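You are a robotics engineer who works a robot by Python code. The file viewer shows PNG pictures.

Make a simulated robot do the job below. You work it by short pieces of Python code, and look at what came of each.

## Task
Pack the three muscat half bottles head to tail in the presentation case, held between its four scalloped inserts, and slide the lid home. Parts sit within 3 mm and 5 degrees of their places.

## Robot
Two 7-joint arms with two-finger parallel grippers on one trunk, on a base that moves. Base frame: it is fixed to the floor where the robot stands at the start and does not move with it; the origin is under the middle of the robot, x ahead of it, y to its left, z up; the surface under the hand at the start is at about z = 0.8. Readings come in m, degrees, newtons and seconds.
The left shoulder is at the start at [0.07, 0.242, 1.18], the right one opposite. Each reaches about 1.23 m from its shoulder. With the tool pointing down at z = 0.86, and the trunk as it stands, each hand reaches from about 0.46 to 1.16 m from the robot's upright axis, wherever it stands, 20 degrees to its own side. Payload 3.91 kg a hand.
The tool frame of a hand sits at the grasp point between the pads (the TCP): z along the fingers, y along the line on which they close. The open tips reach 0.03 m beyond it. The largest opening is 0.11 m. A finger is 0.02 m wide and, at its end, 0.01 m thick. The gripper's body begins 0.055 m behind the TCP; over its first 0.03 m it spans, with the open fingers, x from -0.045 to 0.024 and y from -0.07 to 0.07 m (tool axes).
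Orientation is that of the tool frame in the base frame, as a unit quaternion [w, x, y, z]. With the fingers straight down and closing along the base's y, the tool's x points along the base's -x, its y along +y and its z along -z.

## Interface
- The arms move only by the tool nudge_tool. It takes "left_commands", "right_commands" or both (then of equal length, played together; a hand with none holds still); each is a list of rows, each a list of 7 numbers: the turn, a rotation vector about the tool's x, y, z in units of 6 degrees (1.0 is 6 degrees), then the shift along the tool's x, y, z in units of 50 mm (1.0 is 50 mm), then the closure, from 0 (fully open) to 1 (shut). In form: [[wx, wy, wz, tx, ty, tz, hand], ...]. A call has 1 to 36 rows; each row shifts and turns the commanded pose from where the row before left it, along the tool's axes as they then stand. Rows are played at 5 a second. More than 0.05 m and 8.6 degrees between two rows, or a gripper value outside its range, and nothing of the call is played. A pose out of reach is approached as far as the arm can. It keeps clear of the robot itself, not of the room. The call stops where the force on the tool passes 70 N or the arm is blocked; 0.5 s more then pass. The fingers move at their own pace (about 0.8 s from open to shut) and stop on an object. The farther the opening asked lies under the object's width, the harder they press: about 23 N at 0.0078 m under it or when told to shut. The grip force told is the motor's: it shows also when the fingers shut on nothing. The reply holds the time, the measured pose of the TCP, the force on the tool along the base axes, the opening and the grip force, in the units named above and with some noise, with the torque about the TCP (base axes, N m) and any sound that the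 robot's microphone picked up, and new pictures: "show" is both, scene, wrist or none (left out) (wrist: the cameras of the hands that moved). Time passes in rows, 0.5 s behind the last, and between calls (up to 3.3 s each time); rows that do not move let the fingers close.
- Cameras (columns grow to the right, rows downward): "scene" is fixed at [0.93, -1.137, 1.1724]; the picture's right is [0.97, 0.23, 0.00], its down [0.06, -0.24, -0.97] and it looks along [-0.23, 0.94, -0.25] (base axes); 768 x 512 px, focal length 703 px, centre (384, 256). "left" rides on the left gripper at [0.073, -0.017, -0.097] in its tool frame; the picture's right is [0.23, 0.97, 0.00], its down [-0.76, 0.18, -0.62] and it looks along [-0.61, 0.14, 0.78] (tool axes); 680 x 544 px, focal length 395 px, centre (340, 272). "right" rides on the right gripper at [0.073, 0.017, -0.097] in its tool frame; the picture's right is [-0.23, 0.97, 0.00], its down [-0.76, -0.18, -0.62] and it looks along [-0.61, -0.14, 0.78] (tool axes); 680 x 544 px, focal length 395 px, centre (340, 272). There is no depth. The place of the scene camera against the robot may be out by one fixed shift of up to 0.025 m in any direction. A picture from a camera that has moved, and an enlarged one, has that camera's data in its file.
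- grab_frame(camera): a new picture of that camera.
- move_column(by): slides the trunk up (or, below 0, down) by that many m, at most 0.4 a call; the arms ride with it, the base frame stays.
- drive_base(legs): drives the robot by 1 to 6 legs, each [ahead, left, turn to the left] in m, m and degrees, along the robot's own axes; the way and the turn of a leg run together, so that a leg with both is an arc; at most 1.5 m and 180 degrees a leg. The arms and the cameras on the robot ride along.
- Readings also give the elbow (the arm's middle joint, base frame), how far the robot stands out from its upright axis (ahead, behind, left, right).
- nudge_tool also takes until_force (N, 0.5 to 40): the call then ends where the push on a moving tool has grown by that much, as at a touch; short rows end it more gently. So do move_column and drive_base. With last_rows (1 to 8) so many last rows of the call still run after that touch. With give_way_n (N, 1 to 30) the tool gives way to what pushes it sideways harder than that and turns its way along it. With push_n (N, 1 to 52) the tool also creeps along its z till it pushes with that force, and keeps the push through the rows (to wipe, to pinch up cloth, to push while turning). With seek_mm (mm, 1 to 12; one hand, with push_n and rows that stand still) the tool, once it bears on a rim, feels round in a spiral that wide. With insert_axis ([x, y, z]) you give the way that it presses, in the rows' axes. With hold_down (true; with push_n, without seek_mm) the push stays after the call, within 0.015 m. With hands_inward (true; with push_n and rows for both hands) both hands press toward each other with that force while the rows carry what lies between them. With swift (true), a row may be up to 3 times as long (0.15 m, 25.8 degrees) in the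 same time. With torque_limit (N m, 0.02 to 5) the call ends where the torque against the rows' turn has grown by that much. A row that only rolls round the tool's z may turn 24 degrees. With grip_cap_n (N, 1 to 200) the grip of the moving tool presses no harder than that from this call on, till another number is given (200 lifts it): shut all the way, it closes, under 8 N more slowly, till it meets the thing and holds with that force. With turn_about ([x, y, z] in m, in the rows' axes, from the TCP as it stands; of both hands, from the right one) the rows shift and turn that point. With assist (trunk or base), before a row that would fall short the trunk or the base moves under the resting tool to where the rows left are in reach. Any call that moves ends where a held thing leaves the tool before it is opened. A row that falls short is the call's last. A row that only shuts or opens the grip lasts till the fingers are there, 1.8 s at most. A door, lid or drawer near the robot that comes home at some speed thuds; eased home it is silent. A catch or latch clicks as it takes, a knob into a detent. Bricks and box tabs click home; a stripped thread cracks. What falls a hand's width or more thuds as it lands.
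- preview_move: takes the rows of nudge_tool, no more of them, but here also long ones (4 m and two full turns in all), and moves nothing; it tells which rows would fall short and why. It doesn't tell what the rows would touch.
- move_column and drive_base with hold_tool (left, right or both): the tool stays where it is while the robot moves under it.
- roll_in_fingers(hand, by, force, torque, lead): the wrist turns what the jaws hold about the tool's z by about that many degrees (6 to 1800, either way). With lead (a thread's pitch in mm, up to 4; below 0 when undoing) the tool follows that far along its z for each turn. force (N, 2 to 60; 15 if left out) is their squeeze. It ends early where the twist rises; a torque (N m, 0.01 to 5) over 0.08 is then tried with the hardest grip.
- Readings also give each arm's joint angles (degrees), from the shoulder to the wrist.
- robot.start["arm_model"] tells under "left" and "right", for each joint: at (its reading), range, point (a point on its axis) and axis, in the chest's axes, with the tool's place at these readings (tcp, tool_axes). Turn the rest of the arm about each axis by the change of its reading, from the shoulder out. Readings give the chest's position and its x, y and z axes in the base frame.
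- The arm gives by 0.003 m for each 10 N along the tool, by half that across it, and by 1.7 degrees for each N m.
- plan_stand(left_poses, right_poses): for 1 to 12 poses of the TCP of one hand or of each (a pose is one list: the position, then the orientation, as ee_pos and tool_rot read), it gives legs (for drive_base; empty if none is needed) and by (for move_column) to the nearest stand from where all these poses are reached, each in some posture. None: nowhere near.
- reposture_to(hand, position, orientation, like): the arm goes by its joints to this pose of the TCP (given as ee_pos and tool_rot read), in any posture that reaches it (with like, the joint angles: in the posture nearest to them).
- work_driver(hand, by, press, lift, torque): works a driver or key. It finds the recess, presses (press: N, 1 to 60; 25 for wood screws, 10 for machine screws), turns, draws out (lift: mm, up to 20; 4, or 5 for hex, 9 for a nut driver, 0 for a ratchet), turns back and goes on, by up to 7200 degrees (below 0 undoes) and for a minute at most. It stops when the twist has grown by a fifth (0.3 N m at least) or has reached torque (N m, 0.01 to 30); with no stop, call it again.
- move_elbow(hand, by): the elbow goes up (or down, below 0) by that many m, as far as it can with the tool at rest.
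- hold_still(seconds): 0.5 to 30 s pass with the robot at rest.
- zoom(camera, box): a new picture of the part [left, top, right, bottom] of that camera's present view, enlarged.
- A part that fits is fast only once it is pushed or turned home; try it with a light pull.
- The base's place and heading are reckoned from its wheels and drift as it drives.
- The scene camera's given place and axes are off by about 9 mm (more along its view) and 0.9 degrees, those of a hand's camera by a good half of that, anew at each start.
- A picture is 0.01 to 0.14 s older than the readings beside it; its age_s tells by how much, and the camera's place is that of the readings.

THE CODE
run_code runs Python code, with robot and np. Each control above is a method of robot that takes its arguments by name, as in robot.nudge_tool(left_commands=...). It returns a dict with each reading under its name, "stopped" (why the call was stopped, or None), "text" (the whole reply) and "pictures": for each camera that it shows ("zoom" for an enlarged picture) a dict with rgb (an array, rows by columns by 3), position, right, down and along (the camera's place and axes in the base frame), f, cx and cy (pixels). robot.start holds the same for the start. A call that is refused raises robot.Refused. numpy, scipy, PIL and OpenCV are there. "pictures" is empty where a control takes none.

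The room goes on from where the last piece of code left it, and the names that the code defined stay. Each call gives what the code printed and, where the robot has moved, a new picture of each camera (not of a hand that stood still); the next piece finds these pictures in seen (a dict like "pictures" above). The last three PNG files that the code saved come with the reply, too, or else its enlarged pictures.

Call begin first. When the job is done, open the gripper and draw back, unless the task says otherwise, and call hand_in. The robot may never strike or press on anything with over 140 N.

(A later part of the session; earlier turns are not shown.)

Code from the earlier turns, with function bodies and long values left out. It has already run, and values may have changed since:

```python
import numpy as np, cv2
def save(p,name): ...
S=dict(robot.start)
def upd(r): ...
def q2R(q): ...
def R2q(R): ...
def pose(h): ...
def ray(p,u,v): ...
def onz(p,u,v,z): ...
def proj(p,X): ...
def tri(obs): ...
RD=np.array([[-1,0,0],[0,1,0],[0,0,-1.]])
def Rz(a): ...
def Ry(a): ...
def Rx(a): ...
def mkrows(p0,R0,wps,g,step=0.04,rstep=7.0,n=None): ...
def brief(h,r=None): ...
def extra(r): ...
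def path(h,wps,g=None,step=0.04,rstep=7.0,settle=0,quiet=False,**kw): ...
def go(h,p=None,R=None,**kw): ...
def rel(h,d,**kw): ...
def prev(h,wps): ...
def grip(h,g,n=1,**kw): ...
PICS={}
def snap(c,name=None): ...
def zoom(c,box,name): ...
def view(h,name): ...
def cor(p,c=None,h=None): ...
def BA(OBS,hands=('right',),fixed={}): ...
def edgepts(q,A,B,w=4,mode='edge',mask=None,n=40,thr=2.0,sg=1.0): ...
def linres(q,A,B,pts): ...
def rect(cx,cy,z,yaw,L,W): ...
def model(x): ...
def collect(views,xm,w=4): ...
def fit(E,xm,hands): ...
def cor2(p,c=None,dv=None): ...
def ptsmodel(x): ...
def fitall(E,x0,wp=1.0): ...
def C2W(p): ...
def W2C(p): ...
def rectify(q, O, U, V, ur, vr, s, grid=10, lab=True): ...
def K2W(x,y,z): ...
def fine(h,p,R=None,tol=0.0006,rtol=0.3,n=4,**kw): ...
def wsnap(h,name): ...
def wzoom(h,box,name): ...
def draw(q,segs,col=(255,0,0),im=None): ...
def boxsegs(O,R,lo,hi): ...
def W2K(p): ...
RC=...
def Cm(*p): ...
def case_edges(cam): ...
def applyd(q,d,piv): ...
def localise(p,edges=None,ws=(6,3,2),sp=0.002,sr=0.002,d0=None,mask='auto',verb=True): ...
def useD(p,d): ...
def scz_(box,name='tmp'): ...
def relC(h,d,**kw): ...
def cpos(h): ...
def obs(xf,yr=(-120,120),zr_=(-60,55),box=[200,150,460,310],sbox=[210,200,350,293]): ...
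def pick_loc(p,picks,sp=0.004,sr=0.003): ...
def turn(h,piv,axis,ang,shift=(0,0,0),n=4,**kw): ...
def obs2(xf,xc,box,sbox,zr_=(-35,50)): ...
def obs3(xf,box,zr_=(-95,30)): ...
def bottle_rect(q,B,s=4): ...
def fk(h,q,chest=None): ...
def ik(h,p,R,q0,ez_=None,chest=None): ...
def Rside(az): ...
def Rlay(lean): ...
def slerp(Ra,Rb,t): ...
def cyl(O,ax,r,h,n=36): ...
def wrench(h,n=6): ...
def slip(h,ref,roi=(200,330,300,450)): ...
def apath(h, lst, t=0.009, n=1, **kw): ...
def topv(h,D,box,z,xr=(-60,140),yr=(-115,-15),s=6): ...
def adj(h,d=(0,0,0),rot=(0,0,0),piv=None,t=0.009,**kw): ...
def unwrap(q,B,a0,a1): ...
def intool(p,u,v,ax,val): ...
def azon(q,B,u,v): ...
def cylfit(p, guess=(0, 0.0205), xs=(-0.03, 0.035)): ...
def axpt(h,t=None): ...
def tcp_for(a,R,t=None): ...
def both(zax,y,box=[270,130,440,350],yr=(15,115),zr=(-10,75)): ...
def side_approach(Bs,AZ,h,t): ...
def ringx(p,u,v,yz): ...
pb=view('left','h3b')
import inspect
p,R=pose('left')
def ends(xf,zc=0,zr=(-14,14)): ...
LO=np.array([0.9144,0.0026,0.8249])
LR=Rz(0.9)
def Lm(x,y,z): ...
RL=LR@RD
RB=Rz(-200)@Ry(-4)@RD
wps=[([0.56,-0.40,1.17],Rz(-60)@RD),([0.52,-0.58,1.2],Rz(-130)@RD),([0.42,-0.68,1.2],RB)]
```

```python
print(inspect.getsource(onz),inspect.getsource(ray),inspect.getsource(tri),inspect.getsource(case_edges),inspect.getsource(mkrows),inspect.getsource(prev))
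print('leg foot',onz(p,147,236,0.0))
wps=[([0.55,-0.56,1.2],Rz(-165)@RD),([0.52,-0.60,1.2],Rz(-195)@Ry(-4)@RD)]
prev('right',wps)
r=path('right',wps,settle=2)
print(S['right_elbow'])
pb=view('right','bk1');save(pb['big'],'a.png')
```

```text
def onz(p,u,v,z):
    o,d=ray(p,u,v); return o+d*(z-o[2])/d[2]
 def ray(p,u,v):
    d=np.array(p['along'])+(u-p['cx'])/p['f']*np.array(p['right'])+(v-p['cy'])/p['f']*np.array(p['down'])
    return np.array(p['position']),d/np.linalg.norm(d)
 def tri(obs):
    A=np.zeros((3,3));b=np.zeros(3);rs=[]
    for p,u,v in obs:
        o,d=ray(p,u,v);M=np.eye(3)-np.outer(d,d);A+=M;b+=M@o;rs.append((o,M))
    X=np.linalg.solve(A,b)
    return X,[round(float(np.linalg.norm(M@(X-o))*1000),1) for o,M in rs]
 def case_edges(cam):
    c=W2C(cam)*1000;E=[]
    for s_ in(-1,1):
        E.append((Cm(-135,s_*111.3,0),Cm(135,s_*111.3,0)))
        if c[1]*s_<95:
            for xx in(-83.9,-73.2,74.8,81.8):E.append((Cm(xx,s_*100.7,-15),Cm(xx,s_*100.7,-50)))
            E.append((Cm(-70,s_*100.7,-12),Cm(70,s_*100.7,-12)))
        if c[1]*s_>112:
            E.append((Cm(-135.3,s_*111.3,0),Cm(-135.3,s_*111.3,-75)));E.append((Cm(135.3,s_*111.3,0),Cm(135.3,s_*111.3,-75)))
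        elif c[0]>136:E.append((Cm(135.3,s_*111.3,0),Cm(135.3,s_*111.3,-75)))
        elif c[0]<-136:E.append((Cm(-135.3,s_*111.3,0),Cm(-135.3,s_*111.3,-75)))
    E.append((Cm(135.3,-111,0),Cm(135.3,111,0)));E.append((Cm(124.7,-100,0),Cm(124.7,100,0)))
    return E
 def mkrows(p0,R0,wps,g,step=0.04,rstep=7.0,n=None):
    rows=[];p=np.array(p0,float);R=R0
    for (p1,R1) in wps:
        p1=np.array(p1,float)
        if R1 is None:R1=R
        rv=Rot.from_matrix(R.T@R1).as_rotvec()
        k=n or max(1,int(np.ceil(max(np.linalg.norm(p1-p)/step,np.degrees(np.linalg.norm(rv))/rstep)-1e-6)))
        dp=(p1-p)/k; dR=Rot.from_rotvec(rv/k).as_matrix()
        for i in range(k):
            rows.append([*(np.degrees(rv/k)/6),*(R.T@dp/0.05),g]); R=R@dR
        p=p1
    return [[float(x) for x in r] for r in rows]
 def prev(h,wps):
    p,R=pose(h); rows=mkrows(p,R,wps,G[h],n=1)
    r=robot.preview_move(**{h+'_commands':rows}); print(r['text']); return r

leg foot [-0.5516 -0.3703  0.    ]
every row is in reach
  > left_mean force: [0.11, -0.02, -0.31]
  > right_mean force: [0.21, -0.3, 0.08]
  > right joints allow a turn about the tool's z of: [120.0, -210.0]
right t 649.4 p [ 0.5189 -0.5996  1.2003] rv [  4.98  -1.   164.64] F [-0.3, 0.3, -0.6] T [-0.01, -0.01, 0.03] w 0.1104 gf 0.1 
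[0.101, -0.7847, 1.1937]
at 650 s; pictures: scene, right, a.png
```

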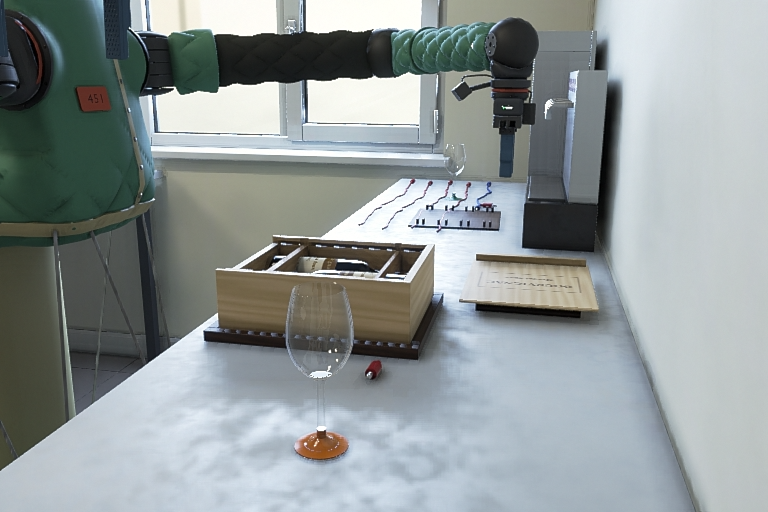

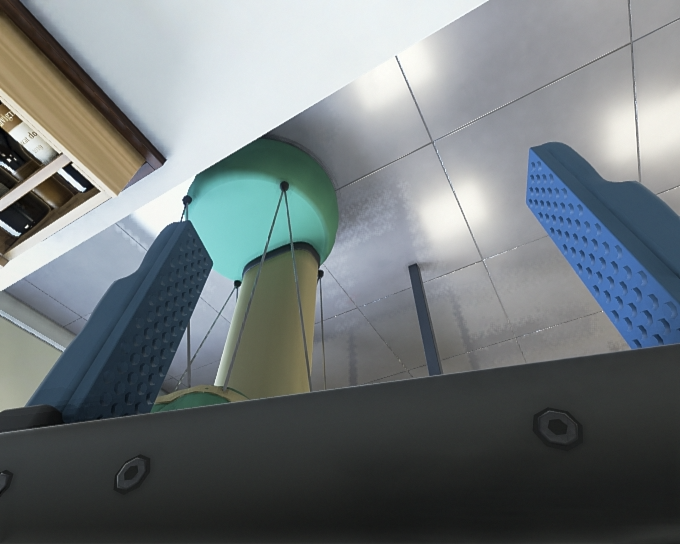

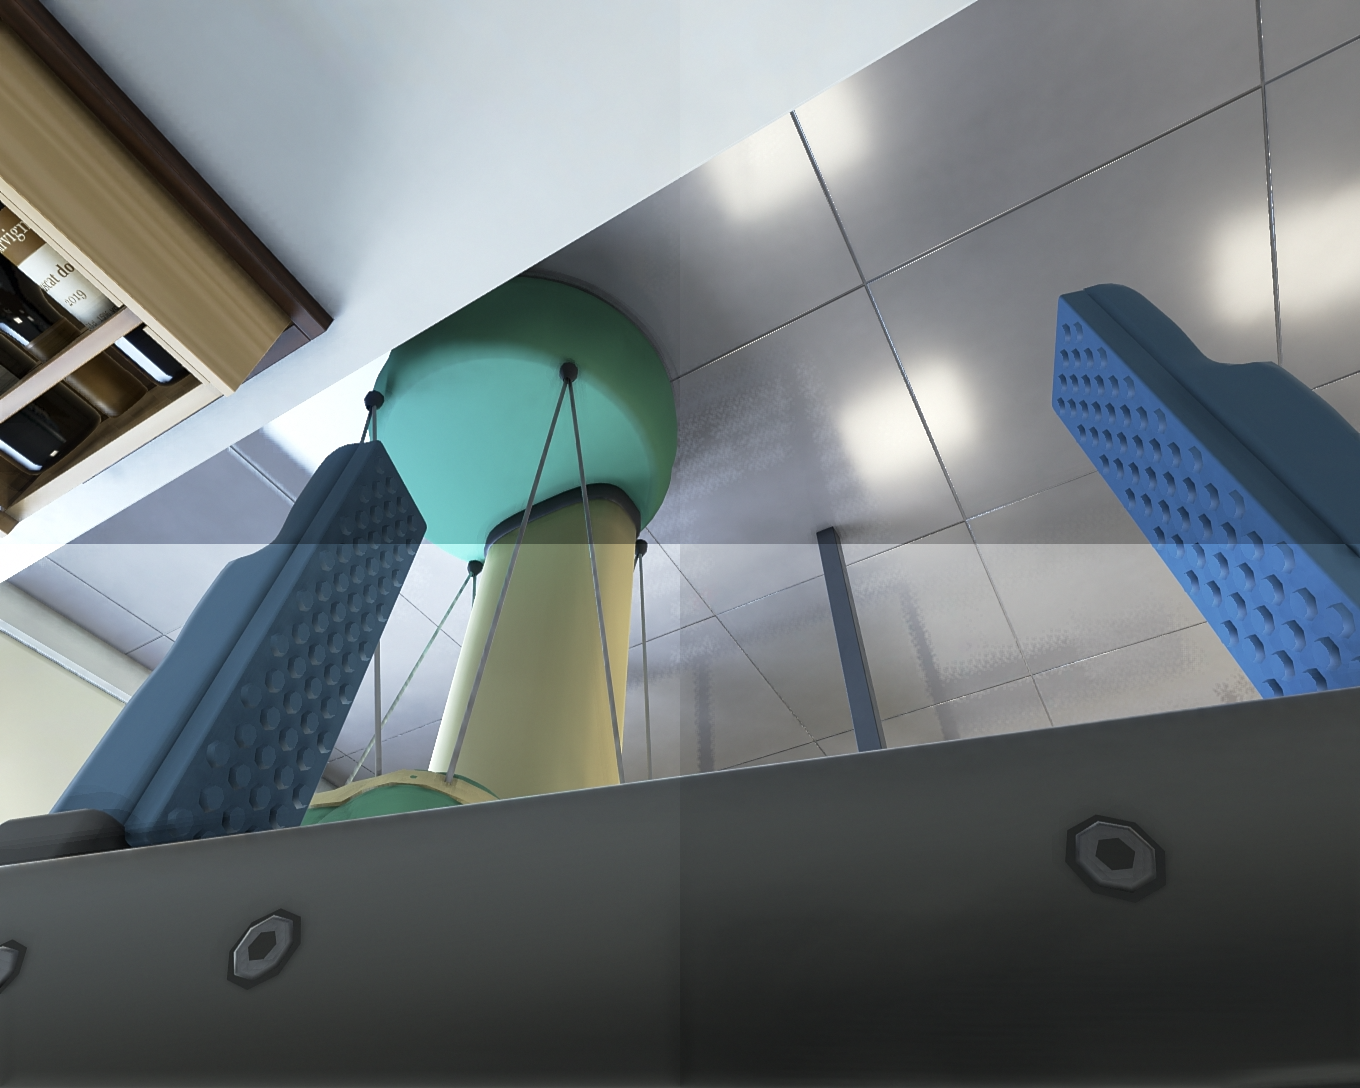

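```python
qb=cor(pb['big']);print('foot',onz(qb,826,530,0.0))
sc=scz_([100,150,280,400]);save(sc,'a.png')
s0=scz_([0,0,768,512]);print('scene post foot',onz(s0,153,372,0.0))
qn=cor(PICS['obsN']['big'])
save(cv2.resize(qn['rgb'][500:880,0:1300],None,fx=1.2,fy=1.2),'b.png')
print(qn['position'])
for wp in [[([0.70,-0.55,1.2],Rz(-190)@Ry(-20)@RD)],[([0.80,-0.5,1.15],Rz(-190)@Ry(-30)@RD)],[([0.75,-0.55,1.15],Rz(-190)@Ry(-30)@RD)],[([0.65,-0.60,1.15],Rz(-200)@Rx(25)@Ry(-20)@RD)],[([0.65,-0.60,1.15],Rz(-200)@Rx(-25)@Ry(-20)@RD)]]:
    prev('right',wp)
```

```text
foot [-0.5547 -0.3705  0.    ]
scene post foot [-0.568   1.2052  0.    ]
[ 0.885  -0.2172  1.1187]
every row is in reach
every row is in reach
every row is in reach
every row is in reach
every row is in reach
at 650 s; pictures: scene, a.png, b.png
```

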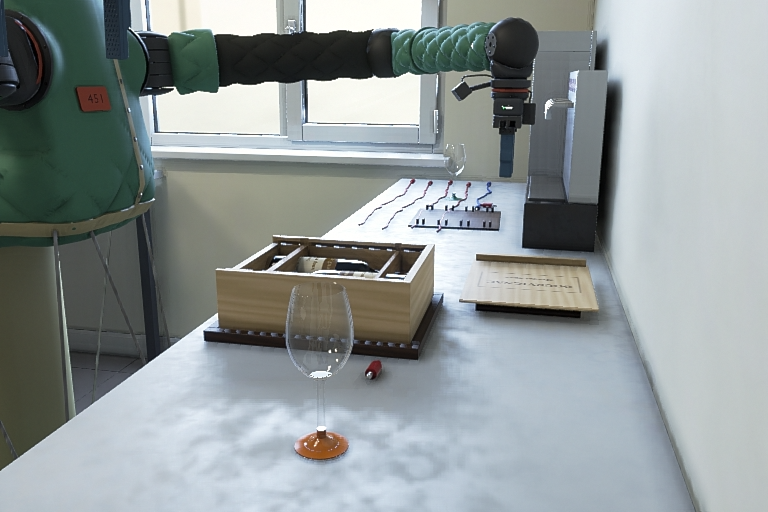

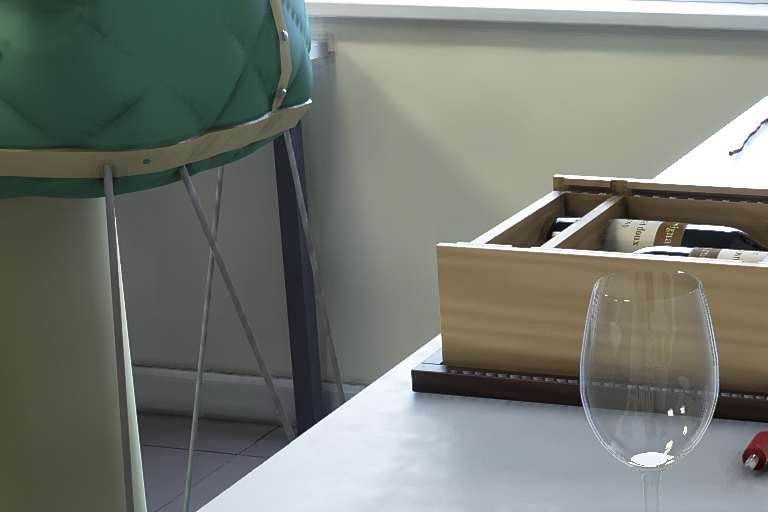

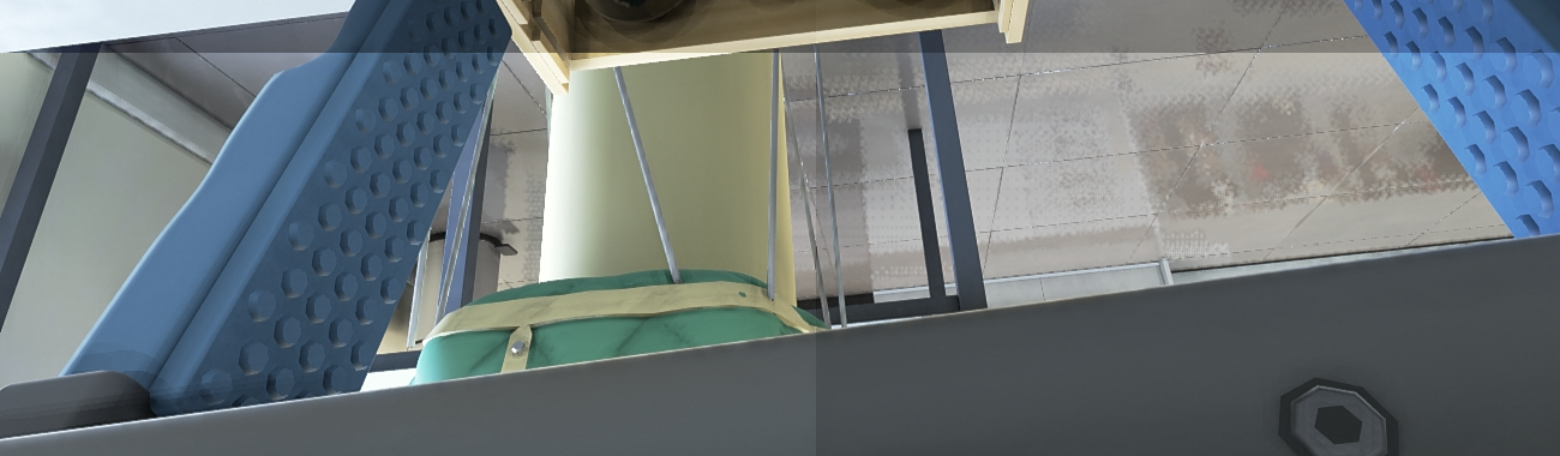

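```python
r=path('right',[([0.72,-0.58,1.2],Rz(-190)@Ry(-30)@RD)],settle=2)
pb2=view('right','bk2');save(pb2['big'],'a.png')
```

```text
> left_mean force: [0.05, 0.15, -0.28]
  > right_mean force: [0.59, 0.0, -0.16]
  > right joints allow a turn about the tool's z of: [150.0, -200.0]
right t 652.9 p [ 0.7182 -0.5796  1.2007] rv [ 44.25  -3.76 164.36] F [0.2, -0.1, 1.0] T [0.0, 0.01, 0.0] w 0.1104 gf 0.1
at 653 s; pictures: scene, right, a.png
```

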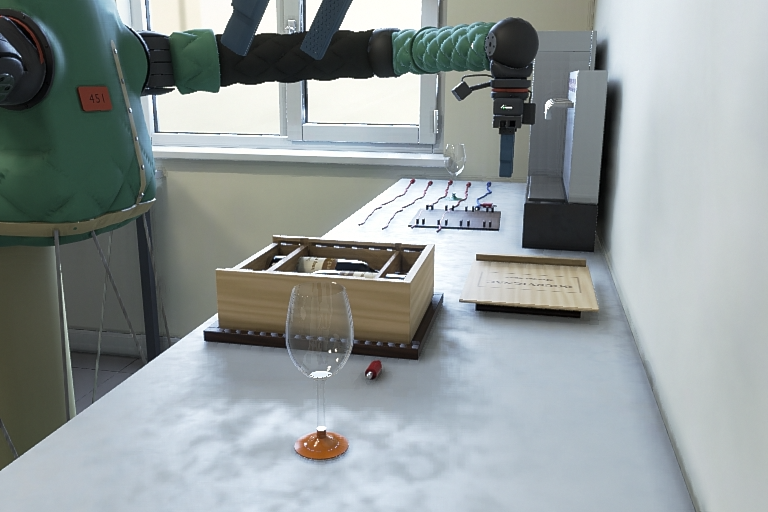

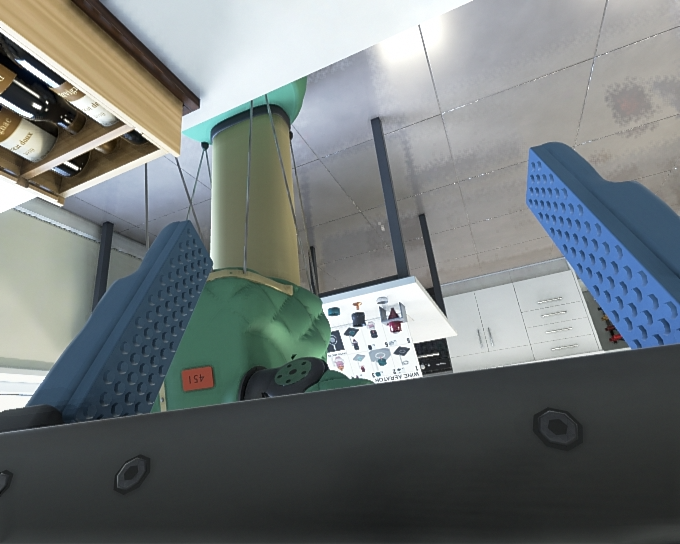

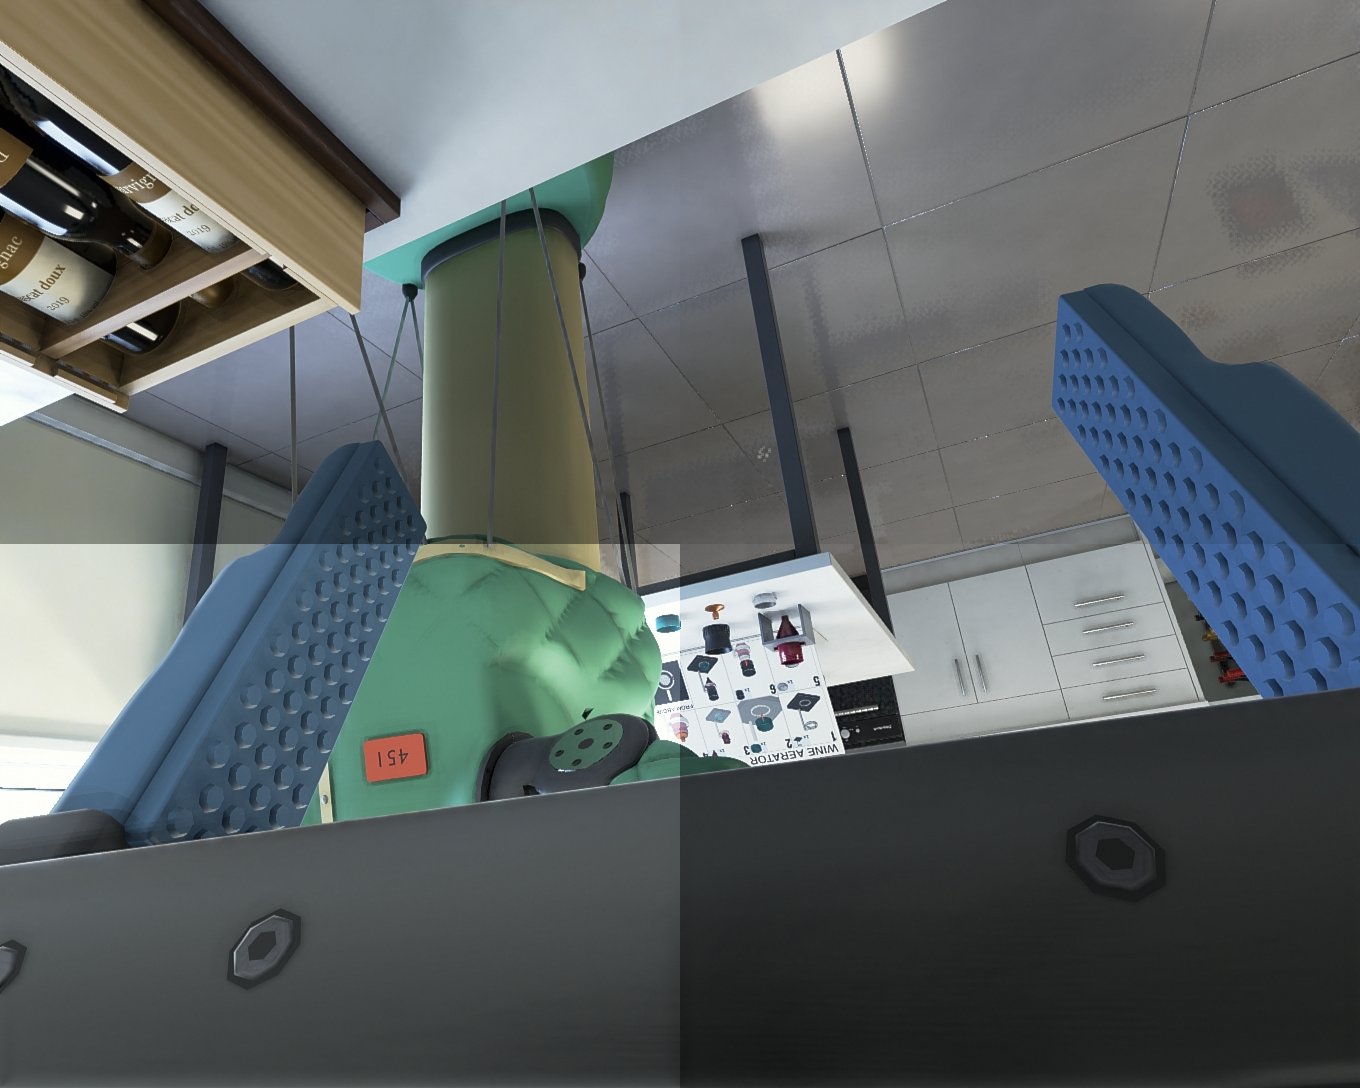

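```python
qb=cor(pb2['big'])
for z in(0.75,0.8,0.85):print(z,onz(qb,831,565,z),onz(qb,650,604,z))
print('feet',onz(qb,752,238,0),onz(qb,216,446,0))
o,d=ray(qb,831,565)
print('z at leg corner y=-0.42',o+d*(-0.42-o[1])/d[1])
for s_ in[(-0.15,-0.30),(-0.15,-0.38),(-0.18,-0.36),(-0.12,-0.45)]:
    sh=np.array([s_[0],s_[1],0]);print(s_)
    prev('left',[([0.70,0.20,1.05],RC),(Cm(-400,0,60)-sh,RC),(Cm(-400,0,23)-sh,RC),(Cm(-260,0,23)-sh,RC),(Cm(-128,0,23)-sh,RC)])
```

```text
0.75 [-0.6442 -0.3895  0.75  ] [-0.6287 -0.0109  0.75  ]
0.8 [-0.4963 -0.4116  0.8   ] [-0.4824 -0.0713  0.8   ]
0.85 [-0.3483 -0.4337  0.85  ] [-0.336  -0.1318  0.85  ]
feet [-0.5583 -0.3673  0.    ] [-0.5893  1.2689 -0.    ]
z at leg corner y=-0.42 [-0.44  -0.42   0.819]
(-0.15, -0.3)
left hand would fall short: row 2, 3, 4 (row 2: joint 4 at its end (1 is at the shoulder); short by 0.075 m and 0.0 degrees; another posture of the arm reaches the last pose; with assist the robot looks for a place from which the rows are in reach)
(-0.15, -0.38)
left hand would fall short: row 2, 3, 4 (row 2: joint 4 at its end (1 is at the shoulder); short by 0.088 m and 0.0 degrees; another posture of the arm reaches the last pose; with assist the robot looks for a place from which the rows are in reach)
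(-0.18, -0.36)
left hand would fall short: row 2, 3 (row 2: joint 4 at its end (1 is at the shoulder); short by 0.054 m and 0.0 degrees; another posture of the arm reaches the last pose; with assist the robot looks for a place from which the rows are in reach)
(-0.12, -0.45)
left hand would fall short: row 2, 3, 4 (row 2: joint 4 at its end (1 is at the shoulder); short by 0.123 m and 0.0 degrees; another posture of the arm reaches the last pose; with assist the robot looks for a place from which the rows are in reach)
at 653 s; pictures: scene
```

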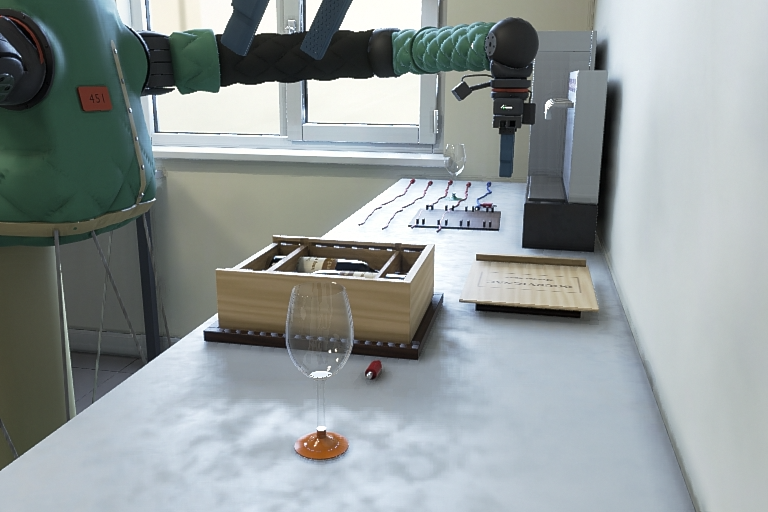

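```python
for s_ in[(-0.15,0),(-0.15,-0.1),(-0.12,0),(-0.12,0.1),(-0.10,0.15),(-0.08,0.0),(0,0)]:
    sh=np.array([s_[0],s_[1],0]);print(s_)
    prev('left',[([0.70,0.05,1.05],RC),(Cm(-410,0,60)-sh,RC),(Cm(-410,0,18)-sh,RC),(Cm(-260,0,23)-sh,RC),(Cm(-128,0,23)-sh,RC)])
```

```text
(-0.15, 0)
every row is in reach
(-0.15, -0.1)
every row is in reach
(-0.12, 0)
every row is in reach
(-0.12, 0.1)
every row is in reach
(-0.1, 0.15)
every row is in reach
(-0.08, 0.0)
every row is in reach
(0, 0)
every row is in reach
at 653 s; pictures: scene
```

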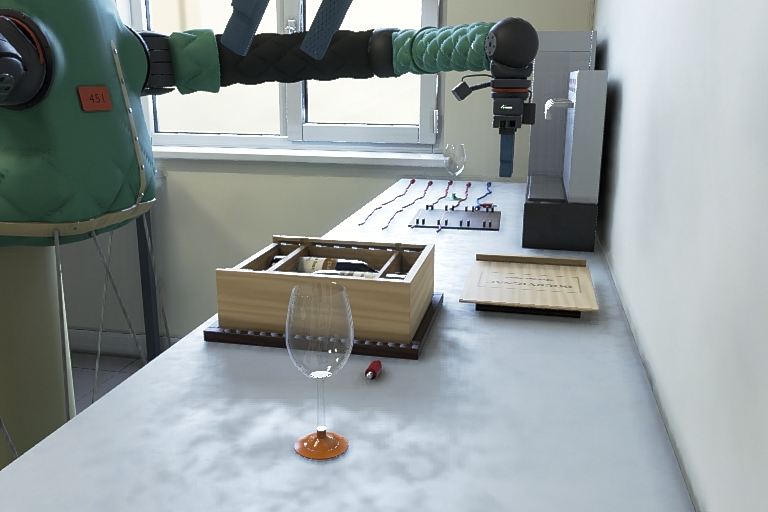

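```python
r=path('right',[([0.72,-0.56,1.2],Rz(-170)@Ry(-10)@RD)],settle=1)
r=upd(robot.drive_base(legs=[[-0.12,0,0]]))
print(r['text'])
```

```text
> right joints allow a turn about the tool's z of: [160.0, -180.0]
right t 655.1 p [ 0.7222 -0.5611  1.1982] rv [ -15.38   -1.2  -169.54] F [-0.2, 0.6, 0.0] T [0.01, 0.01, 0.02] w 0.1104 gf 0.0 
clock: 657.0
left_ee_pos: [0.7389, 0.1011, 1.0181]
left_tool_rot: [0.001, -0.007, 1.0, -0.002]
left_wrist_force: [-0.7, 0.3, -0.1]
left_wrist_torque: [0.04, 0.0, 0.0]
left_gripper_width: 0.0445
left_gripper_force: 0.0
left_joint angles: [94.1, 32.5, -92.1, 89.2, -86.9, 89.5, -122.5]
left_elbow: [0.4232, 0.5009, 1.2144]
right_ee_pos: [0.5992, -0.5608, 1.1984]
right_tool_rot: [0.007, 0.992, 0.084, -0.09]
right_wrist_force: [-0.6, 1.0, 0.5]
right_wrist_torque: [-0.02, -0.03, 0.04]
right_gripper_width: 0.1104
right_gripper_force: 0.1
right_joint angles: [136.3, 63.4, -129.3, 92.8, -68.8, 102.3, 13.6]
right_elbow: [0.1464, -0.7133, 1.3608]
trunk travel left (down, up): [-0.625, 0.315]
robot x, y, heading: [-0.1231, 0.0009, -0.0]
stands out: [0.917, 0.27, 0.582, 0.808]
chest position: [-0.1131, -0.0037, 1.1795]
chest axes: [[1.0, -0.0009, -0.0089], [0.001, 1.0, 0.0027], [0.0089, -0.0027, 1.0]]
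at 657 s; pictures: scene, right, left
```

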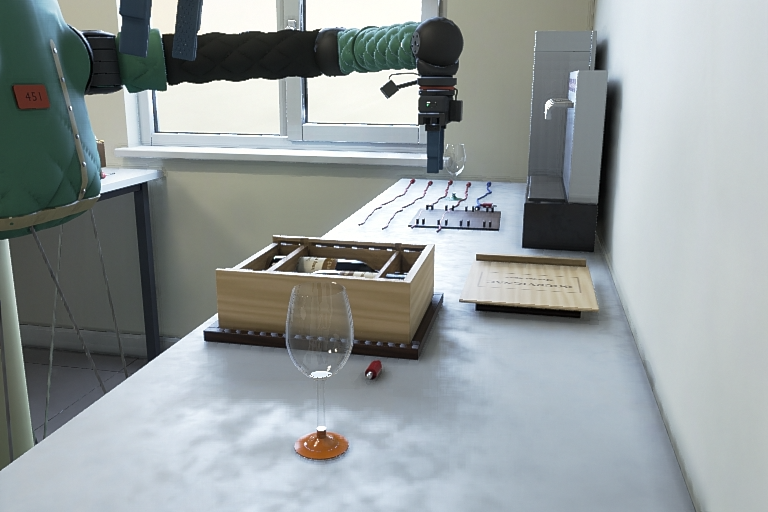

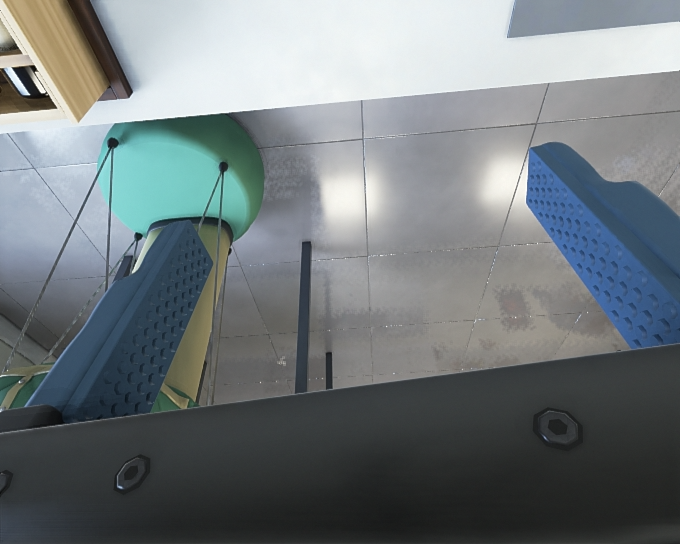

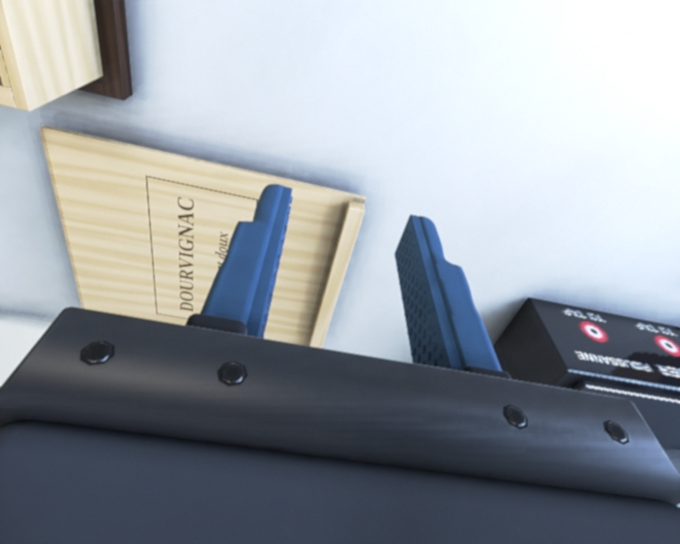

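```python
prev('left',[(Lm(-1.7,127.5,110),RL),(Lm(-1.7,127.5,29),RL)])
r=path('left',[(Lm(-30,127.5,160),RL),(Lm(-1.7,127.5,110),RL)],g=0.68,step=0.025,settle=3)
def W2L(p): return LR.T@(np.array(p)-LO)*1000
print(W2L(pose('left')[0]))
pl=view('left','lid2');q=cor(pl['big'])
save(rectify(q,LO,LR[:,0],LR[:,1],(-125,125),(-70,160),4.5),'a.png')
s=scz_([452,150,608,320]);
p,R=pose('left')
im=draw(s,boxsegs(p,R,(-10,-17.5-10.7,-10),(10,-17.5,29.5))+boxsegs(p,R,(-10,17.5,-10),(10,17.5+10.7,29.5)),(0,255,0))
im=draw(s,boxsegs(LO,LR,(-100,121.5,0),(100,135.5,12))+boxsegs(LO,LR,(-104,-124,-5),(104,135.5,0)),(255,0,0),im)
save(im,'b.png')
```

```text
every row is in reach
  > left_mean force: [0.2, -0.27, -0.09]
  > right_mean force: [-0.11, 0.13, -0.22]
  > left joints allow a turn about the tool's z of: [20.0, -320.0]
left t 660.2 p [0.9106 0.1294 0.9351] rv [-0.11  0.    0.8 ] F [-0.3, -0.3, 0.5] T [0.0, -0.01, 0.01] w 0.0355 gf 0.0 
[ -1.8078 126.844  110.2   ]
at 661 s; pictures: scene, left, a.png, b.png
```

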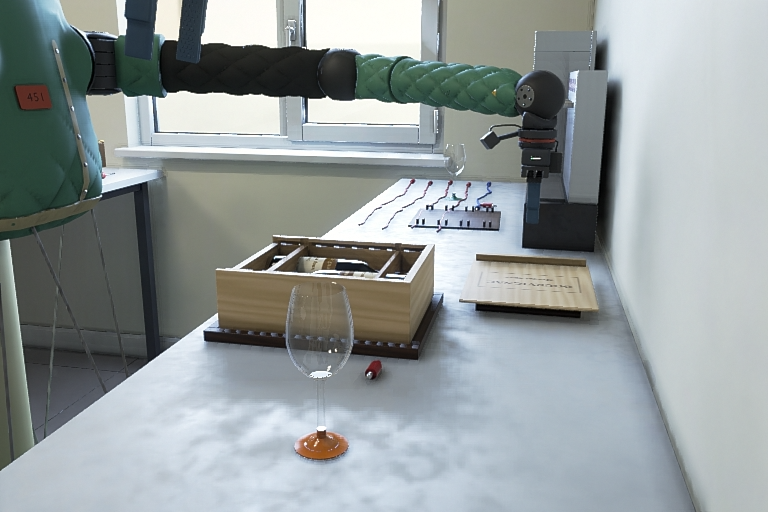

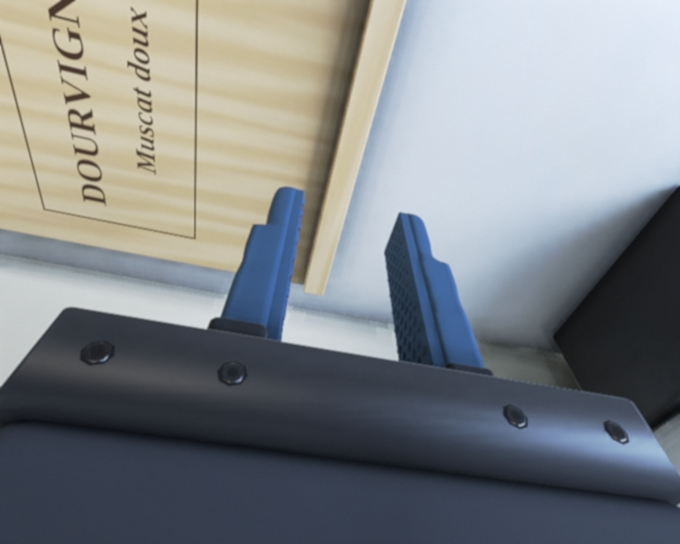

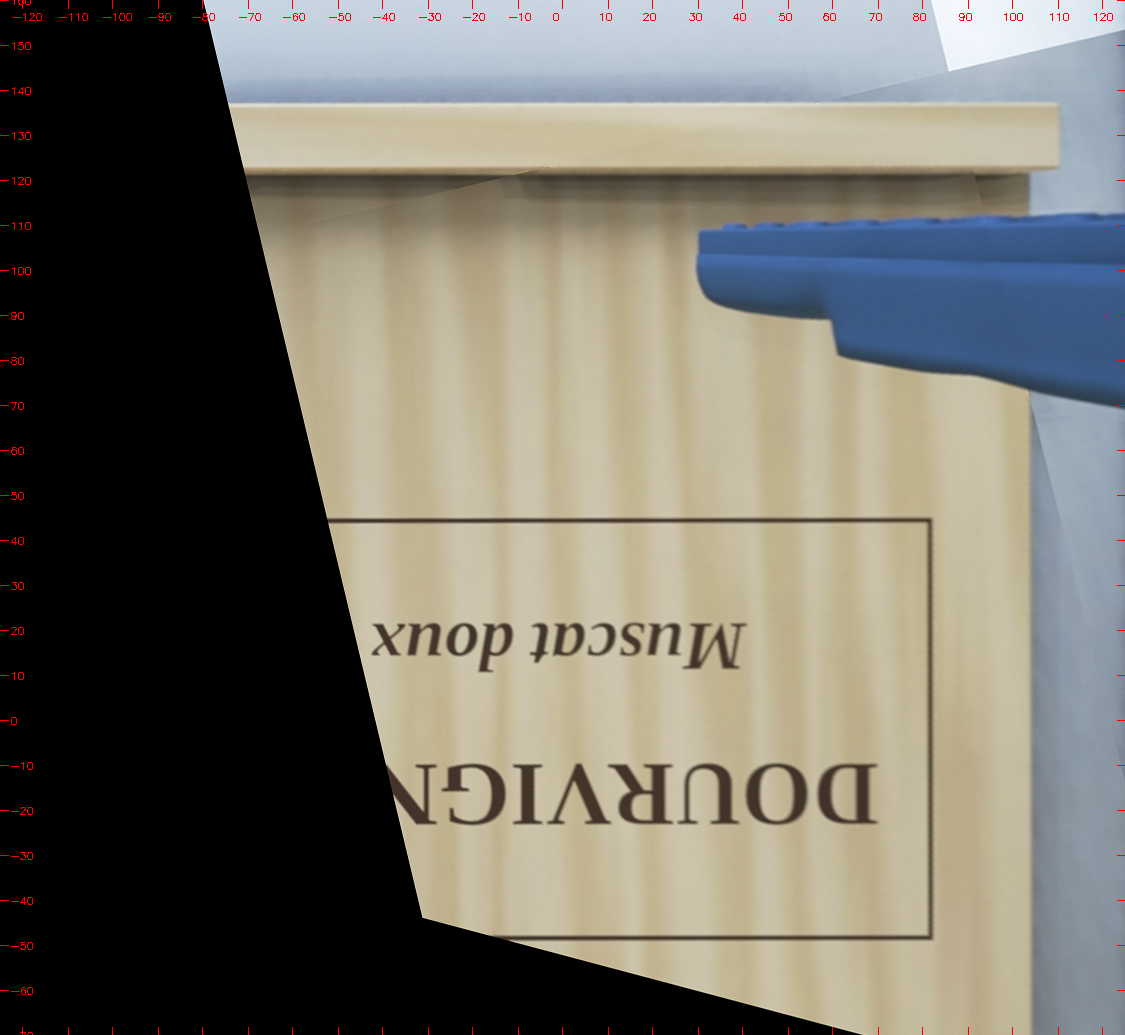

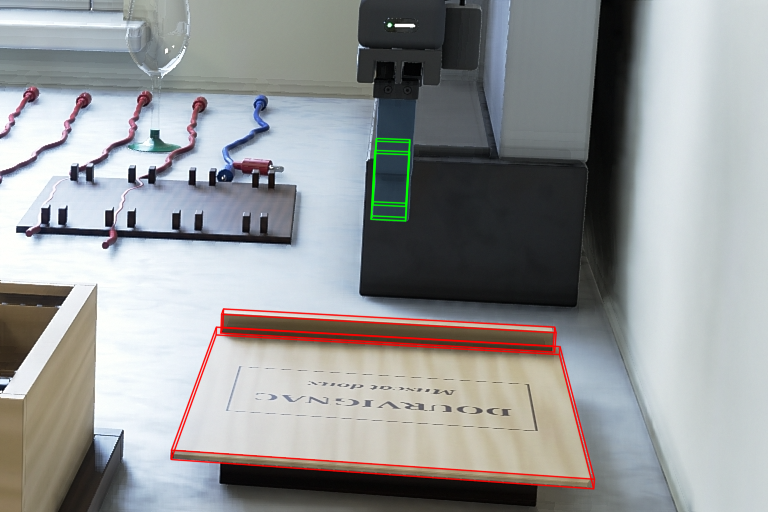

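```python
r=go('left',Lm(0,128,52),RL,g=0.75,step=0.012,until_force=4,settle=3)
print(W2L(pose('left')[0]))
pl=view('left','lid3');q=cor(pl['big'])
im=draw(q,boxsegs(LO,LR,(-100,121,0),(100,135,12)))
save(im[:760,350:1100],'a.png')
s=scz_([500,230,566,274]);save(s,'b.png')
```

```text
> left_mean force: [0.08, 0.08, 0.01]
  > right_mean force: [-0.05, -0.15, 0.42]
  > left joints allow a turn about the tool's z of: [20.0, -320.0]
left t 663.8 p [0.9113 0.1306 0.8766] rv [-0.11  0.    0.8 ] F [-0.1, 0.1, 0.4] T [-0.03, 0.03, -0.02] w 0.0276 gf 0.1 
[ -1.0891 128.0329  51.7   ]
at 664 s; pictures: scene, left, a.png, b.png
```

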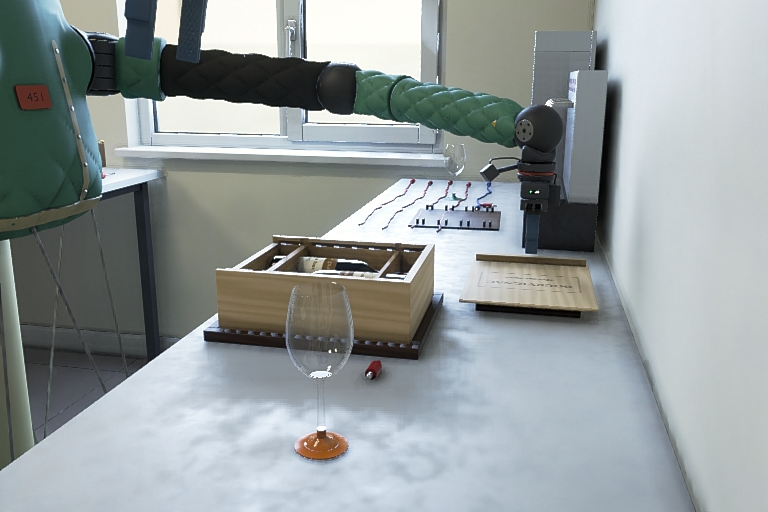

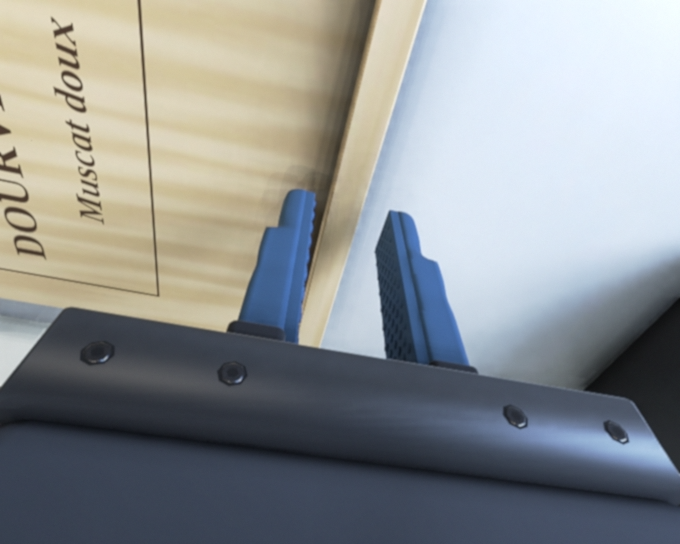

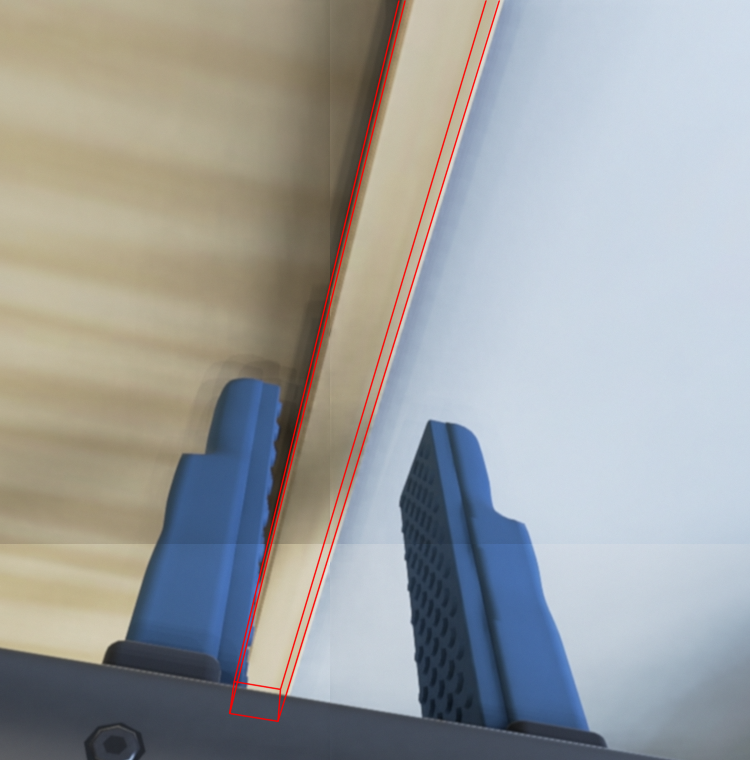

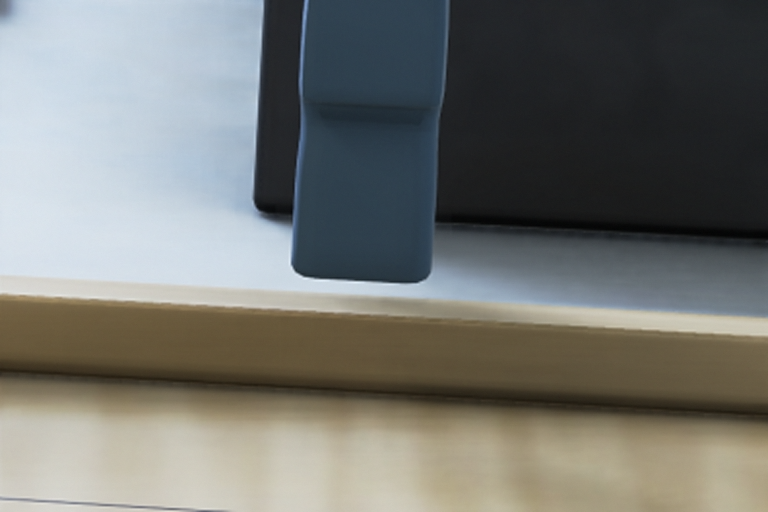

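```python
r=rel('left',LR@np.array([0.0008,0.0004,-0.017]),step=0.003,until_force=3)
print(W2L(pose('left')[0]))
if not r['stopped']:
    r=rel('left',[0,0,-0.009],step=0.0007,until_force=2.2,settle=2)
print(W2L(pose('left')[0]))
F,T=wrench('left',2);print(F,T)
s=scz_([500,235,566,279]);save(s,'b.png')
```

```text
> left joints allow a turn about the tool's z of: [20.0, -320.0]
left t 666.0 p [0.9126 0.1315 0.8603] rv [0.   0.11 0.69] F [-0.3, 0.5, -0.3] T [0.01, 0.0, 0.01] w 0.0276 gf 0.1 
[  0.2249 128.9124  35.4   ]
  > left joints allow a turn about the tool's z of: [20.0, -320.0]
  > stopped in row 10 (left hand): the force on the tool changed by as much as was asked; the commanded pose now lies on the row's line, as far along as the tool got
left t 668.5 p [0.9121 0.1299 0.8559] rv [0.   0.   0.69] F [0.1, 0.0, -0.7] T [0.0, 0.01, 0.0] w 0.0276 gf 0.0 STOP:stopped in row 10 (left hand): the force on the tool changed by as much as was asked; the commanded pose now lies on the row's line, as far along as the tool got
[ -0.3002 127.3204  31.    ]
Ftool [-0.05 -0.4  -0.65] Ttool [ 0.01  -0.02   0.005]
[ 0.05 -0.4   0.65] [-0.01  -0.02  -0.005]
at 670 s; pictures: scene, left, b.png
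```

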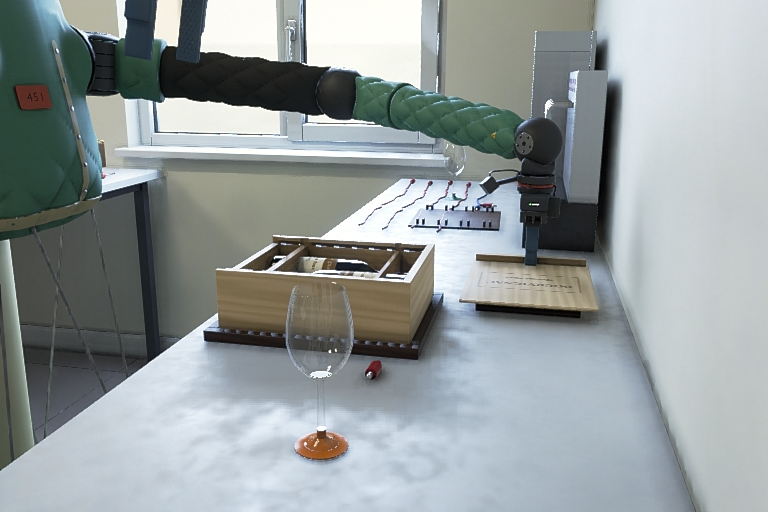

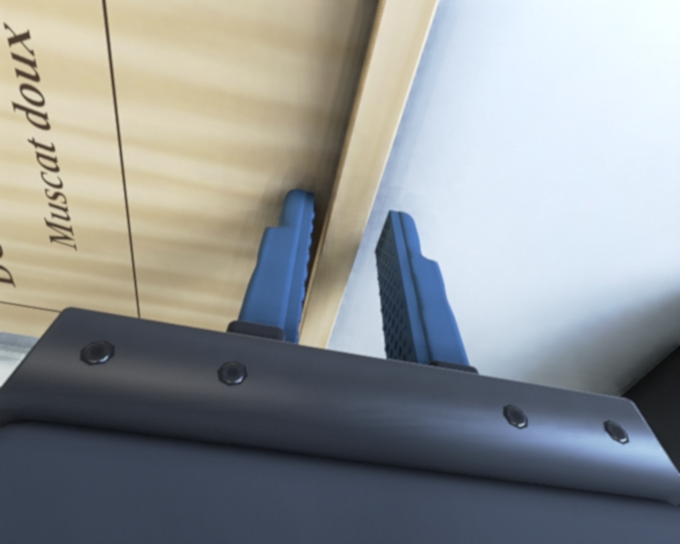

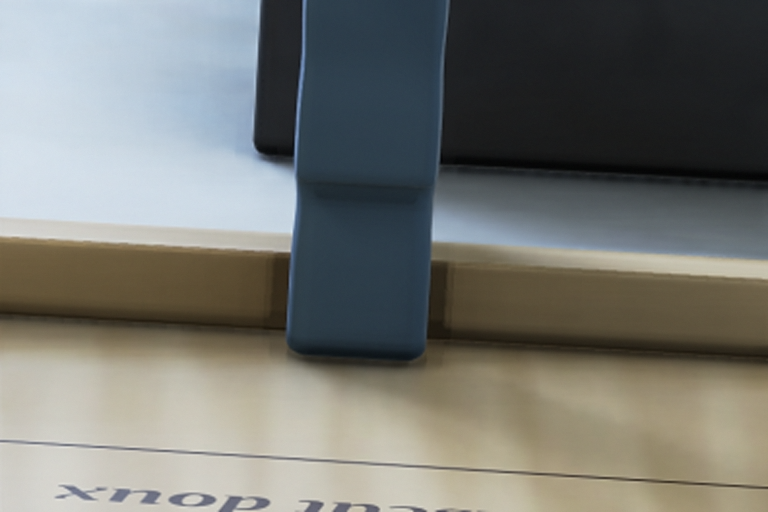

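```python
r=rel('left',[0,0.0003,-0.0004],settle=1)
grip('left',0.84,n=3)
grip('left',1.0,n=6)
print(W2L(pose('left')[0]))
s=scz_([452,235,608,339]);save(s,'a.png')
r=rel('left',[0,0,0.015],step=0.0015,until_force=8,settle=4)
F,T=wrench('left',4);print(F,T)
s=scz_([452,235,608,339]);save(s,'b.png')
```

```text
> left joints allow a turn about the tool's z of: [20.0, -320.0]
left t 670.0 p [0.9115 0.1304 0.8552] rv [-0.11  0.    0.69] F [0.6, -0.2, 1.4] T [0.01, 0.01, 0.02] w 0.0274 gf 0.8 
  > left_mean force: [-0.45, -0.16, 2.06]
  > right_mean force: [-0.08, 0.34, -0.06]
  > left joints allow a turn about the tool's z of: [20.0, -320.0]
left t 671.2 p [0.9116 0.1303 0.8552] rv [-0.11  0.11  0.69] F [-0.3, 0.6, 2.9] T [-0.03, -0.01, 0.0] w 0.0177 gf 0.3 
  > left_mean force: [-0.16, -0.49, 2.43]
  > right_mean force: [-0.06, -0.02, -0.05]
  > left joints allow a turn about the tool's z of: [20.0, -320.0]
left t 673.0 p [0.9117 0.1306 0.8552] rv [0.11 0.11 0.8 ] F [-0.2, -0.1, 2.7] T [0.02, 0.0, -0.05] w 0.0135 gf 23.0 
[ -0.6891 128.0266  30.3   ]
  > left_mean force: [-0.23, -0.18, -1.59]
  > right_mean force: [0.31, -0.17, 0.22]
  > left joints allow a turn about the tool's z of: [20.0, -320.0]
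left t 676.0 p [0.9122 0.1327 0.8693] rv [0.11 0.11 0.69] F [-0.3, 0.7, -0.9] T [0.19, -0.01, 0.01] w 0.0135 gf 22.7 
Ftool [0.45 0.13 1.48] Ttool [-0.145  0.001  0.01 ]
[-0.45   0.125 -1.475] [ 0.145   0.0025 -0.01  ]
at 678 s; pictures: scene, left, a.png, b.png
```

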